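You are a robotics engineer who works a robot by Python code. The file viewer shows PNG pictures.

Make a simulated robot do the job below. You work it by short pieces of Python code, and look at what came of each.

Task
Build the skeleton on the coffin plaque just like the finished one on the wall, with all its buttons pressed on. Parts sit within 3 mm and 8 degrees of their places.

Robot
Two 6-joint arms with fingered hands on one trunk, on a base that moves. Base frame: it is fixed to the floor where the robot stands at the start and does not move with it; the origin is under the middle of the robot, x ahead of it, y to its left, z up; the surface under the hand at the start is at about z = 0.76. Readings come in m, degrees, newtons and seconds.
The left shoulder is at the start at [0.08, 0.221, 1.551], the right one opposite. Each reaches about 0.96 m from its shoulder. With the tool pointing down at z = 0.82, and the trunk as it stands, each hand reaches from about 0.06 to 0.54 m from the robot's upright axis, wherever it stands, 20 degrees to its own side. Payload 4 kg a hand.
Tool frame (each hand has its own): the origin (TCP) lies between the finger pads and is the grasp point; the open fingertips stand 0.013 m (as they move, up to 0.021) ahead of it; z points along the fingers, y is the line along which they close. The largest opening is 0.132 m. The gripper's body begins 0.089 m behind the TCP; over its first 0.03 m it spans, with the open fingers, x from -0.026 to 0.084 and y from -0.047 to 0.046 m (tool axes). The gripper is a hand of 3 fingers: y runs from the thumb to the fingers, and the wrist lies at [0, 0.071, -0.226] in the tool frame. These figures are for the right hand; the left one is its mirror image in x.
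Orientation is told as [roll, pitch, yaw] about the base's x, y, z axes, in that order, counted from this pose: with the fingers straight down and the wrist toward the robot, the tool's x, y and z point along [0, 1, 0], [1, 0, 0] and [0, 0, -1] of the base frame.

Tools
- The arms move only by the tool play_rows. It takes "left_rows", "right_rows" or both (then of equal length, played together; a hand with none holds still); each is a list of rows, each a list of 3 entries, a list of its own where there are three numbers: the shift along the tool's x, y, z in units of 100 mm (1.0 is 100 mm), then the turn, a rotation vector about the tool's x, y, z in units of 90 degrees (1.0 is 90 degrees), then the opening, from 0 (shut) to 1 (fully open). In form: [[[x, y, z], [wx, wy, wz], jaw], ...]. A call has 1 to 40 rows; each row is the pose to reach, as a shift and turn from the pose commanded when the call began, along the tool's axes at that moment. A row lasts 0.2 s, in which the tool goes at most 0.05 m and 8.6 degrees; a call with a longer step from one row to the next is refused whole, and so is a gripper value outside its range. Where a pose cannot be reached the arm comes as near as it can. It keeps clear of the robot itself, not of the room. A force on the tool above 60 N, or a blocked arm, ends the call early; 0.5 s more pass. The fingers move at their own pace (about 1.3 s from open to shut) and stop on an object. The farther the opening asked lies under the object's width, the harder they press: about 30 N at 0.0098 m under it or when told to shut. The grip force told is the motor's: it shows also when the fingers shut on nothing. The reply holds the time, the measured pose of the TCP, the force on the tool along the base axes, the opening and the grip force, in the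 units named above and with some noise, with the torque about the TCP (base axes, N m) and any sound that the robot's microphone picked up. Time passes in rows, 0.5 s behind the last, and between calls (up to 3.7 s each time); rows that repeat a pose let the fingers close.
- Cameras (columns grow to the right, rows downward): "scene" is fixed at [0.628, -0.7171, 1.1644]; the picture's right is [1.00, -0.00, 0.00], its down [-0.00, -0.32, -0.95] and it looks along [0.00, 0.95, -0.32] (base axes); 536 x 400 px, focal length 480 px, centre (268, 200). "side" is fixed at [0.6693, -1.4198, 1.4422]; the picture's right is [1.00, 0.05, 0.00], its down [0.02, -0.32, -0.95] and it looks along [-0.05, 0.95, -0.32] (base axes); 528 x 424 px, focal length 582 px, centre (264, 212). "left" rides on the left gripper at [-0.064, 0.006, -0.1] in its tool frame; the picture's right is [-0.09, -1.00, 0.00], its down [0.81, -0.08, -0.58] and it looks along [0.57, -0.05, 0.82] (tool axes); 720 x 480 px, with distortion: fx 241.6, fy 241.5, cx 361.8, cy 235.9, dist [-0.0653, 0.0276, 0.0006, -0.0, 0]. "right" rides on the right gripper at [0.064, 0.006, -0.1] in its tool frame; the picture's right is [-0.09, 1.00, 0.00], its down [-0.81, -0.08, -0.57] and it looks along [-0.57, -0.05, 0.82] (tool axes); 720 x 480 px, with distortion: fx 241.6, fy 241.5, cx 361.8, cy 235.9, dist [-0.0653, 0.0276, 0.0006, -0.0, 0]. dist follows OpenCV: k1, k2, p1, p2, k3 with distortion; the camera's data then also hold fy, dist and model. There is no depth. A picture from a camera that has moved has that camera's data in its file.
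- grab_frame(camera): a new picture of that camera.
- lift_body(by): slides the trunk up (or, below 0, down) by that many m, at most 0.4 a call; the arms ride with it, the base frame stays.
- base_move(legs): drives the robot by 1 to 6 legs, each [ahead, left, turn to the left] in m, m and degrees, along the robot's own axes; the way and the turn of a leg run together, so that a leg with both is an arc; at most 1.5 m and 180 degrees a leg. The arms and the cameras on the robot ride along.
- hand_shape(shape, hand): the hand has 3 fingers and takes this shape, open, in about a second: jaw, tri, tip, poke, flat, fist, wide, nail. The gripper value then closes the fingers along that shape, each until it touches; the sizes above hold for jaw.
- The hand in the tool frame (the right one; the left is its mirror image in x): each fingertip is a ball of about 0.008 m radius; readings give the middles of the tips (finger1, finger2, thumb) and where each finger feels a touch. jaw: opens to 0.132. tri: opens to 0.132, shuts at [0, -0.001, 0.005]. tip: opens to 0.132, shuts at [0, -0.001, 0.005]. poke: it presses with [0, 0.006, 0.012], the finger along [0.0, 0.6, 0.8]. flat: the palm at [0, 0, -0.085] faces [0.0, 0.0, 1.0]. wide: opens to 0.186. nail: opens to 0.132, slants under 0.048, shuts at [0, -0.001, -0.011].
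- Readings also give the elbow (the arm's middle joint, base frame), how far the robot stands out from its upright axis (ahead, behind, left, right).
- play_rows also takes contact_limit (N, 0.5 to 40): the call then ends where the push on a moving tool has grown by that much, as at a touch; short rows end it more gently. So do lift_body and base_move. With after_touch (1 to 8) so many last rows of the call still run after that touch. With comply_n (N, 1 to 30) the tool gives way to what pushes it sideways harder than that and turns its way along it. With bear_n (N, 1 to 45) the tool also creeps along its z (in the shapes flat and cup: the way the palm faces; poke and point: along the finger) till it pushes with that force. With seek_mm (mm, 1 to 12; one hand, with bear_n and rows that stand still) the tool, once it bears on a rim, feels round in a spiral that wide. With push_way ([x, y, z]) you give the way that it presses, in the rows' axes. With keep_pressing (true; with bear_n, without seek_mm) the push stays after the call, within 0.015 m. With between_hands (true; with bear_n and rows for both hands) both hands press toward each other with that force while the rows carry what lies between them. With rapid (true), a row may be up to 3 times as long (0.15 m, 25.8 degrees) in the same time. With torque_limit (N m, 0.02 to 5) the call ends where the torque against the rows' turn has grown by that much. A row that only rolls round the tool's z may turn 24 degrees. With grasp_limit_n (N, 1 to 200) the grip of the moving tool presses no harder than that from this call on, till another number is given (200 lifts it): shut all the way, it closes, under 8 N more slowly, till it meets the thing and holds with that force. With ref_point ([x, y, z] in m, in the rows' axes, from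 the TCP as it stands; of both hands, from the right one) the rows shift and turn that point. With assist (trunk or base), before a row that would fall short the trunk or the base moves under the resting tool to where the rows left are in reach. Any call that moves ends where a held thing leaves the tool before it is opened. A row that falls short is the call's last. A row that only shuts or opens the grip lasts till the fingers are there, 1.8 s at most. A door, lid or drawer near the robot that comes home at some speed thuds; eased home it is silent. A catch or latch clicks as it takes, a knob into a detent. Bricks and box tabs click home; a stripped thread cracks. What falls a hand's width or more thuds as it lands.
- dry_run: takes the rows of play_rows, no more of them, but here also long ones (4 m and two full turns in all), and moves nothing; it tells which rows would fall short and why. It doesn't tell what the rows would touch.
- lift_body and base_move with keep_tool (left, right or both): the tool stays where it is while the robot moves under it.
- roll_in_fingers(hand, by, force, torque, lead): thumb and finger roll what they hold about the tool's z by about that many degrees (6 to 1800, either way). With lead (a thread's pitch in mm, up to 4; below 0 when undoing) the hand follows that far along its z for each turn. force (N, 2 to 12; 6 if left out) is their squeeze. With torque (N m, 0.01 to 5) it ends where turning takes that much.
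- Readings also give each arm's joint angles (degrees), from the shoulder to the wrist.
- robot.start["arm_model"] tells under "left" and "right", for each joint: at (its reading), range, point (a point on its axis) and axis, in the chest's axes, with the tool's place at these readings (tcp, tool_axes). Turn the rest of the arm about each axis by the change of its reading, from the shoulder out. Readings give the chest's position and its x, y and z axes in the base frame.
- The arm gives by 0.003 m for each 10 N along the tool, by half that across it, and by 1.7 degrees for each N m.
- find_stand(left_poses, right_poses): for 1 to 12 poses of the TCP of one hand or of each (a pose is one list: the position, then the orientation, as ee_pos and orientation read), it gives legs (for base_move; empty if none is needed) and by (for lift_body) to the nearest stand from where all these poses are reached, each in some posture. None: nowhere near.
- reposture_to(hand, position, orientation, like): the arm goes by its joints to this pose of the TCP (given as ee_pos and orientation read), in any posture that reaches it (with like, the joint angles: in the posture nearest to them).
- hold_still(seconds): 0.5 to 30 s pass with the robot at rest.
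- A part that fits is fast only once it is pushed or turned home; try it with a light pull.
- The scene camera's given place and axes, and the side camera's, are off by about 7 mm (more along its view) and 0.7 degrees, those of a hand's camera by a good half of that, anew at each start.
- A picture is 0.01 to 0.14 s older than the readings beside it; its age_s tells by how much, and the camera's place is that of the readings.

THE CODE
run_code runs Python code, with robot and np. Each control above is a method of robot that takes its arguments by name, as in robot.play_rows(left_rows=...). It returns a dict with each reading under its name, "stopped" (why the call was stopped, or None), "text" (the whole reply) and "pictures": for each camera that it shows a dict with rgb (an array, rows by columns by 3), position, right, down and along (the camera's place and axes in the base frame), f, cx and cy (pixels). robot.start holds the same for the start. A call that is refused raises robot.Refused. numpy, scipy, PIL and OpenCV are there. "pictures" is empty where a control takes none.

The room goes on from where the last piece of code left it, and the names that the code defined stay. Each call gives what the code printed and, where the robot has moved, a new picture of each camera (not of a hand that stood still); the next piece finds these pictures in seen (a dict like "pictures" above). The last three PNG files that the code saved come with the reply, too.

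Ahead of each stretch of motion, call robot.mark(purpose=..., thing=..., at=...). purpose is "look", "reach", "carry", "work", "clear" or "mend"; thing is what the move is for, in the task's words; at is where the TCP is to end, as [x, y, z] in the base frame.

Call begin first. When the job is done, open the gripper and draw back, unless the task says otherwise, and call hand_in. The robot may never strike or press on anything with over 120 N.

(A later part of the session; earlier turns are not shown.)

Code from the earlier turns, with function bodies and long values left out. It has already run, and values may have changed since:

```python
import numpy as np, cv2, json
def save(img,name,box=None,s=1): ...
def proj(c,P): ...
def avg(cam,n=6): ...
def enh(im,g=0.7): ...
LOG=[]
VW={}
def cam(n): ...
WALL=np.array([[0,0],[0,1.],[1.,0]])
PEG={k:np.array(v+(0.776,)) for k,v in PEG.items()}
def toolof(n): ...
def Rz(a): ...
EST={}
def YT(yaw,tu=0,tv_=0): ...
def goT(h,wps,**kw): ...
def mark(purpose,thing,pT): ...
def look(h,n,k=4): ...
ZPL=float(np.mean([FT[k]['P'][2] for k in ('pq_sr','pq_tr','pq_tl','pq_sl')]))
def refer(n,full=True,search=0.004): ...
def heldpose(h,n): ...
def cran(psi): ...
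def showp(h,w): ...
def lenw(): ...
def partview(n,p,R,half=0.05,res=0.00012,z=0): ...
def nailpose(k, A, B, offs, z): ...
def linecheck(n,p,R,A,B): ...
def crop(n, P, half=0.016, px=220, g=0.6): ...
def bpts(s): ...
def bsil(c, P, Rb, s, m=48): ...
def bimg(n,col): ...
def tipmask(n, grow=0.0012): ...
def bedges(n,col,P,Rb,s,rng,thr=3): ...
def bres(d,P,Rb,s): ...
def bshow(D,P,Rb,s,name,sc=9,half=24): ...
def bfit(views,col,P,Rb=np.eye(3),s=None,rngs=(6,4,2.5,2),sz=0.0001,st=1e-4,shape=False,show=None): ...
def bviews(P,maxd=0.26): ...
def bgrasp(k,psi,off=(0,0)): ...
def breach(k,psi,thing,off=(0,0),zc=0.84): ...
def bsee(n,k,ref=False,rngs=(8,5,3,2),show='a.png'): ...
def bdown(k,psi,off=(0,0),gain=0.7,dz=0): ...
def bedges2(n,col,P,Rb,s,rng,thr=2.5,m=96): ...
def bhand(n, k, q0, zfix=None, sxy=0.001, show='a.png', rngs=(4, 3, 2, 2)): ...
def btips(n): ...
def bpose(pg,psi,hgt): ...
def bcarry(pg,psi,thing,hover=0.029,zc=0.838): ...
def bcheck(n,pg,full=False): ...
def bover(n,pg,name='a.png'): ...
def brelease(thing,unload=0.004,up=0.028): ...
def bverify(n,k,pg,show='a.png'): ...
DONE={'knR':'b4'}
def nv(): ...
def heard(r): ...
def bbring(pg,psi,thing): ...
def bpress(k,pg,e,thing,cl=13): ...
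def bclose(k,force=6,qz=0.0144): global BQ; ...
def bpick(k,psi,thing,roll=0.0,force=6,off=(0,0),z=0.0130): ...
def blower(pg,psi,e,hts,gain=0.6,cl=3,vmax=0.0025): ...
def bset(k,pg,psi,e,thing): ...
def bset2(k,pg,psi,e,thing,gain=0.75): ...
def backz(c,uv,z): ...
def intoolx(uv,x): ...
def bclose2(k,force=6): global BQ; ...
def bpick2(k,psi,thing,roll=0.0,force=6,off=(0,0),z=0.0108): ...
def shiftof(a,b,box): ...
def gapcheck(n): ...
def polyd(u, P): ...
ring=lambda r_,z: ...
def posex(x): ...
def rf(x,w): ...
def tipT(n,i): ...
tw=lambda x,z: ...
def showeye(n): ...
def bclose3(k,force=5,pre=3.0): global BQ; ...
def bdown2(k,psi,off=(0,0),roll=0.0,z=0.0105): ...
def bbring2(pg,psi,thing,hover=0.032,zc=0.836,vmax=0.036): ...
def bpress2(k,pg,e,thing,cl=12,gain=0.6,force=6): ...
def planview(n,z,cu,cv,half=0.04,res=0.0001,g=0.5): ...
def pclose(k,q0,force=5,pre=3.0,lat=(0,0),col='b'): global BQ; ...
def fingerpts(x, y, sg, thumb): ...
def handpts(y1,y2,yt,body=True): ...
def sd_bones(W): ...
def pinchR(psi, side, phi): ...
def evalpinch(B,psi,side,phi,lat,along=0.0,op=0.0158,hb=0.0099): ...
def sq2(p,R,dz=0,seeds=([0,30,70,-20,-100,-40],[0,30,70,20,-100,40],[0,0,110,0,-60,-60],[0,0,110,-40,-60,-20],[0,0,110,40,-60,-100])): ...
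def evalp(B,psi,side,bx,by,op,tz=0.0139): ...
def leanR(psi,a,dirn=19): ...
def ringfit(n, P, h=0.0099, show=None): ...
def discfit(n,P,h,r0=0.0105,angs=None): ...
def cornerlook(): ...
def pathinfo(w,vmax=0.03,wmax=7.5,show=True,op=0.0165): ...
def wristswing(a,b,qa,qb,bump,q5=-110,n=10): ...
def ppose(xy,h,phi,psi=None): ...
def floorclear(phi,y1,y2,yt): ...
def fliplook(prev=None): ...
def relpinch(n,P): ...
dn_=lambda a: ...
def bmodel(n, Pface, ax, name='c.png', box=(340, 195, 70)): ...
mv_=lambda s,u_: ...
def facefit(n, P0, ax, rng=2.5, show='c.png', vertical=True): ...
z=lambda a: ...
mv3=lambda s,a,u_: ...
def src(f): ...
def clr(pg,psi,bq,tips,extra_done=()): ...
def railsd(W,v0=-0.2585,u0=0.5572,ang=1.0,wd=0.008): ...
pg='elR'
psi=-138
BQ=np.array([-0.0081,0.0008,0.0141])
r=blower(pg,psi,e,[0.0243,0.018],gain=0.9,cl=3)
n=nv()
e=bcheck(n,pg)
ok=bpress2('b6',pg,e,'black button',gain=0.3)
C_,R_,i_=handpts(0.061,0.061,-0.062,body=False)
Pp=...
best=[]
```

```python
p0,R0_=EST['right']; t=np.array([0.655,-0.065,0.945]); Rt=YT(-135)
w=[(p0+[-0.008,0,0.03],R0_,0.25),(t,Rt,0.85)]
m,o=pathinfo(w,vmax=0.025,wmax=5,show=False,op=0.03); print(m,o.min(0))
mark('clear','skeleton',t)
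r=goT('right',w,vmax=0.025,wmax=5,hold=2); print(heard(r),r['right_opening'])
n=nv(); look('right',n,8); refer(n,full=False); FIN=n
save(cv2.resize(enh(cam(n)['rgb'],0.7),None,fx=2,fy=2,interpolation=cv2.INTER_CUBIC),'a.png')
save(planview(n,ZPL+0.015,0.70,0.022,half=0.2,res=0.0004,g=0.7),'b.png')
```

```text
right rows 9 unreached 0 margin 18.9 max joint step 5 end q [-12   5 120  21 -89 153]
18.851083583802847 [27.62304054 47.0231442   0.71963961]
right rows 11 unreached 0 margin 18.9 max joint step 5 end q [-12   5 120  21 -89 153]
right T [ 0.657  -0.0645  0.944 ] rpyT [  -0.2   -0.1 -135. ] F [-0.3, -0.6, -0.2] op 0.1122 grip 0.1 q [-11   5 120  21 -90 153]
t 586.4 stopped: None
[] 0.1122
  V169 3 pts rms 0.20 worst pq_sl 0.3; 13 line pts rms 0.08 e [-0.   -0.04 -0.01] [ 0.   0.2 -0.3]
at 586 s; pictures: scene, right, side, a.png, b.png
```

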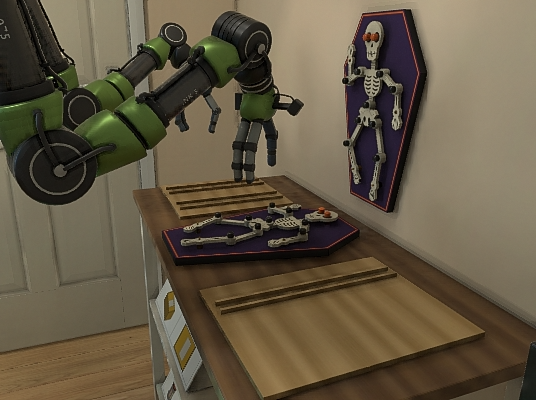

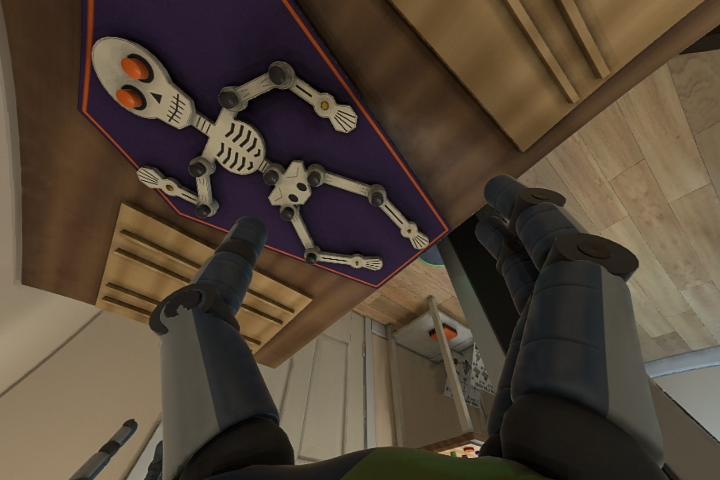

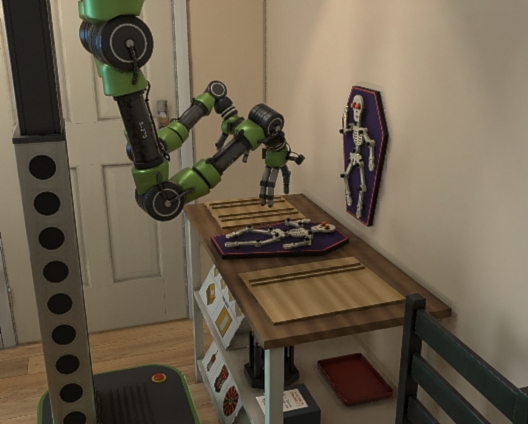

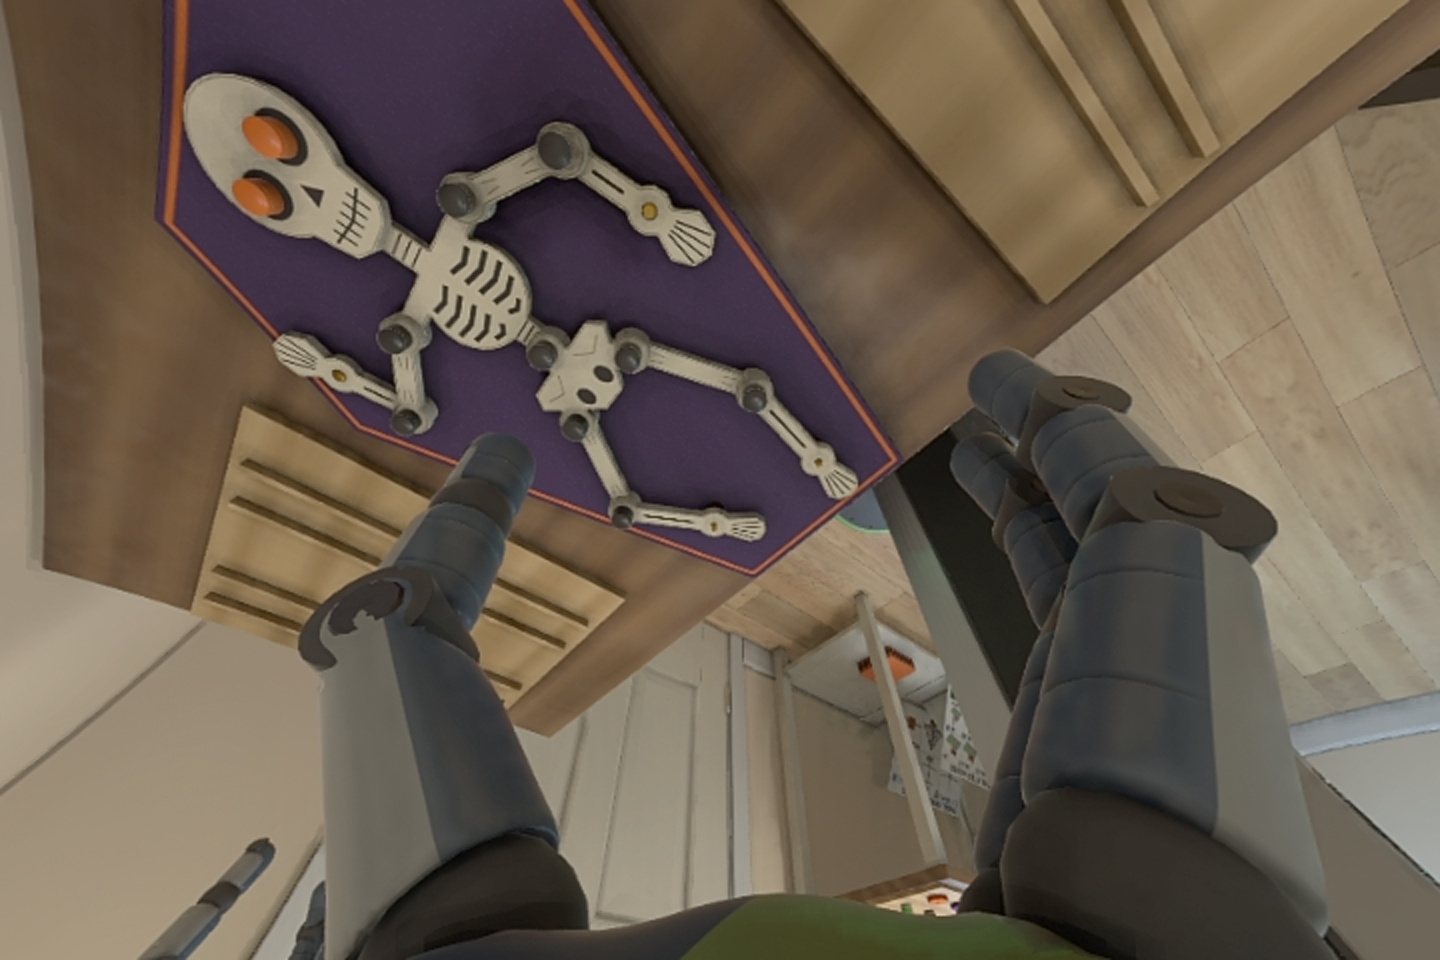

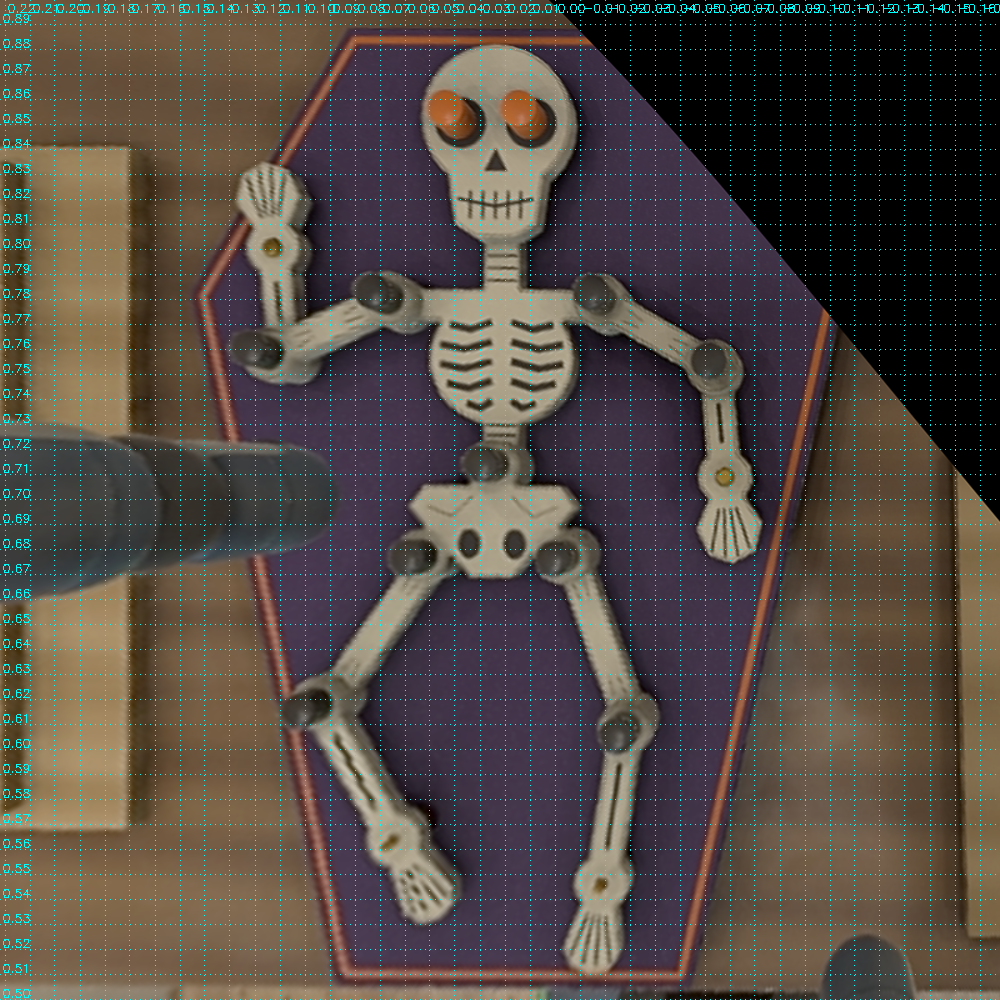

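```python
late=[v for v in ('V160','V168',FIN)]
for pg_,k_ in DONE.items():
    P0=np.r_[PEG[pg_][:2],ZPL+0.0174]
    f=bfit([FIN],k_[0],P0,rngs=(2.5,2,2))
    print(pg_,k_, None if f is None else (np.round((f[0]-P0)*1e3,1),f[3]))
cs,_=avg('scene',12)
im=cs['rgb']
save(cv2.resize(enh(im[0:220,330:440],0.75),None,fx=5,fy=5,interpolation=cv2.INTER_CUBIC),'a.png')
save(cv2.resize(enh(im[190:275,150:370],0.75),None,fx=6,fy=6,interpolation=cv2.INTER_CUBIC),'b.png')
print([k for k in VW if not k.startswith('V')], [ (l['h'],l['tag']) for l in LOG[:14]])
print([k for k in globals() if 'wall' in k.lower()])
```

```text
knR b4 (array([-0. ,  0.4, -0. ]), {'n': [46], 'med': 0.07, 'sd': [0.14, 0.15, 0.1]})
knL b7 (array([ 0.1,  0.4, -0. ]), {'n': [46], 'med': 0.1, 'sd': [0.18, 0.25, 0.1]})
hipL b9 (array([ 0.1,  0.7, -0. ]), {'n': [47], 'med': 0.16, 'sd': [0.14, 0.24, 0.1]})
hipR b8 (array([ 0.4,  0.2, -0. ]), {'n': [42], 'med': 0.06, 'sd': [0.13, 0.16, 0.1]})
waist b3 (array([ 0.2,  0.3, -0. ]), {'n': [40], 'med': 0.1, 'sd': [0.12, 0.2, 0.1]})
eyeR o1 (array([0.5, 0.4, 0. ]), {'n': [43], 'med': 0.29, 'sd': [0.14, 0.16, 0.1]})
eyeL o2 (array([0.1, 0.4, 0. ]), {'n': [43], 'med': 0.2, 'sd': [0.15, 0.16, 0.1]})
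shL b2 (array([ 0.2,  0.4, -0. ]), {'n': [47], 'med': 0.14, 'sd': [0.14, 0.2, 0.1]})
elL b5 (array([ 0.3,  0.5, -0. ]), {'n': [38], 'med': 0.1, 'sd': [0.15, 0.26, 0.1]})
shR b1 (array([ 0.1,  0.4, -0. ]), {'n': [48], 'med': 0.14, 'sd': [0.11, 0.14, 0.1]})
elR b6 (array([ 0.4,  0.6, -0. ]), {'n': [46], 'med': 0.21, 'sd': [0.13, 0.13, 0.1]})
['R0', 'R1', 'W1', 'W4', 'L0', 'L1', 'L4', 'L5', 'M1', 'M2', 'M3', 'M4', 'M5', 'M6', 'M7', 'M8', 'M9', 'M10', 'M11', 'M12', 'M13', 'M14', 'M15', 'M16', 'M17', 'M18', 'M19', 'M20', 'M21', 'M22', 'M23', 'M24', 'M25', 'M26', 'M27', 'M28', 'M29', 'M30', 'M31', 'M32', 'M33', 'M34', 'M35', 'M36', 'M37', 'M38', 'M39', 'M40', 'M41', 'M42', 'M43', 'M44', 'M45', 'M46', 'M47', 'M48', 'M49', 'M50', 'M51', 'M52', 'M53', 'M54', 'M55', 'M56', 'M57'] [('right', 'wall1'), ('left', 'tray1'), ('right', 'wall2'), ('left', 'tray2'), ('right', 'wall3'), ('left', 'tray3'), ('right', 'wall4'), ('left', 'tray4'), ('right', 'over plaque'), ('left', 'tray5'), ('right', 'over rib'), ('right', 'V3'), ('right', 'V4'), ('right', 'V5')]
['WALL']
at 586 s; pictures: a.png, b.png
```

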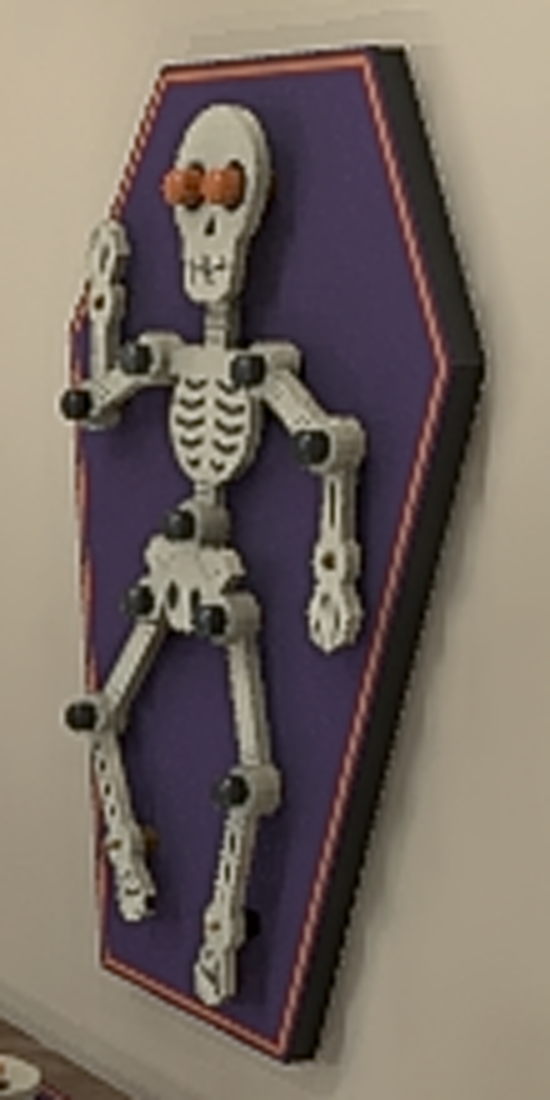

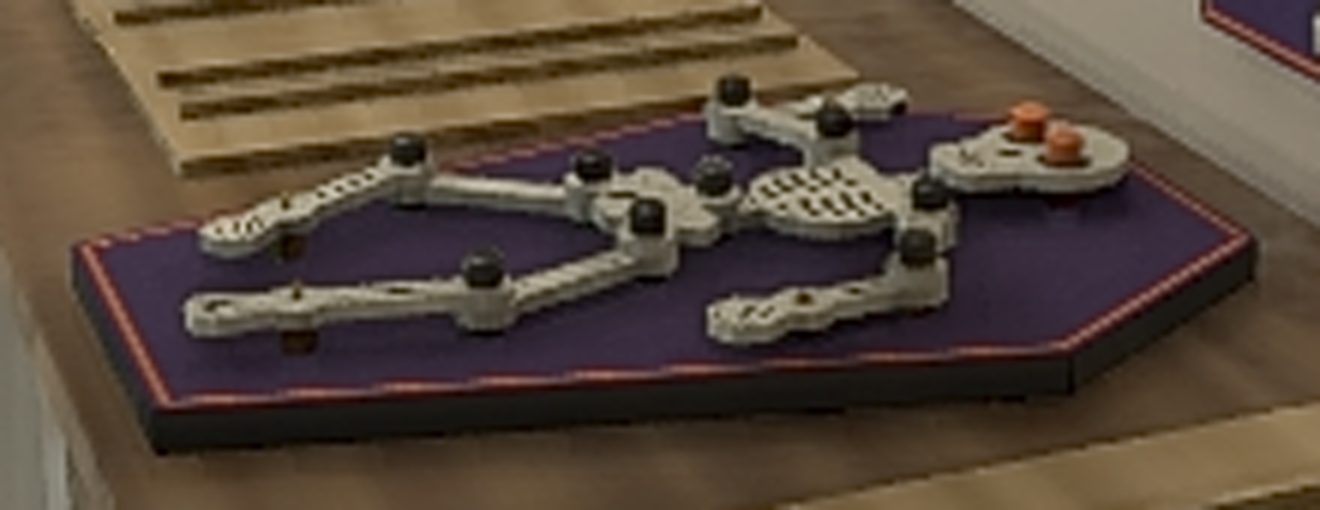

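```python
print(WALL if not isinstance(WALL,dict) else {k:(type(v)) for k,v in WALL.items()})
C_,R_,i_=handpts(0.017,0.017,-0.017,body=False)
def visible(n_,P):
    tp,tR=toolof(n_); T_=VW[n_]['tips']; C_,R_,i_=handpts(T_[0,1],T_[1,1],T_[2,1],body=False); W=tp+C_@tR.T; cp=cam(n_)['position']
    d=P-cp; L=np.linalg.norm(d); d/=L; t_=(W-cp)@d; ds=np.sqrt(np.maximum(((W-cp)**2).sum(1)-t_**2,0))-R_
    uv=proj(cam(n_),P[None])[0]
    return ds[(t_>0)&(t_<L)].min(initial=1)>0.004 and 30<uv[0]<690 and 20<uv[1]<420 and L<0.36
since={'knR':0,'knL':0,'hipL':0,'hipR':85,'waist':93,'eyeR':103,'eyeL':110,'shL':117,'elL':125,'shR':160,'elR':168}
for pg_,k_ in DONE.items():
    P0=np.r_[PEG[pg_][:2],ZPL+0.0174]
    vs=[v for v in ('V93','V103','V110','V115','V117','V122','V125','V155','V160','V165','V168',FIN) if int(v[1:])>=since[pg_] and not VW[v].get('out') and visible(v,P0+[0,0,0.005])]
    f=bfit(vs,k_[0],P0,rngs=(2.5,2,2),sz=0.005)
    print(pg_,vs,np.round((f[0]-P0)*1e3,1),f[3]['sd'])
```

```text
[[0. 0.]
 [0. 1.]
 [1. 0.]]
knR ['V169'] [-0.3  0.6 -0.8] [1.05, 0.92, 2.79]
knL ['V93', 'V155', 'V160', 'V165', 'V168', 'V169'] [-0.1  0.1  0.4] [0.12, 0.13, 0.12]
hipL ['V115', 'V117', 'V155', 'V160', 'V165', 'V168', 'V169'] [-0.2  0.3  0.6] [0.09, 0.07, 0.12]
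hipR ['V93', 'V155', 'V160', 'V165', 'V168', 'V169'] [ 0.3 -0.3  0.8] [0.08, 0.07, 0.11]
waist ['V103', 'V115', 'V117', 'V155', 'V160', 'V165', 'V168', 'V169'] [-0.1 -0.2  0.9] [0.06, 0.05, 0.09]
eyeR ['V103', 'V110', 'V115', 'V117', 'V122', 'V125', 'V155', 'V160', 'V165', 'V168', 'V169'] [-0.1 -0.2  1. ] [0.04, 0.03, 0.06]
eyeL ['V115', 'V117', 'V122', 'V125', 'V155', 'V160', 'V165', 'V168', 'V169'] [-0.4 -0.1  1. ] [0.06, 0.04, 0.07]
shL ['V117', 'V122', 'V125', 'V169'] [0.  0.1 0.2] [0.08, 0.07, 0.23]
elL ['V125', 'V169'] [ 0.3  0.7 -1.5] [0.12, 0.22, 0.45]
shR ['V160', 'V169'] [-0.1  0.2  0.5] [0.08, 0.09, 0.25]
elR ['V168', 'V169'] [-0.   0.1  1.4] [0.08, 0.11, 0.29]
at 586 s; pictures: none, as the robot has not moved
```

Request:
hand_in()

```text
Handed in.
```

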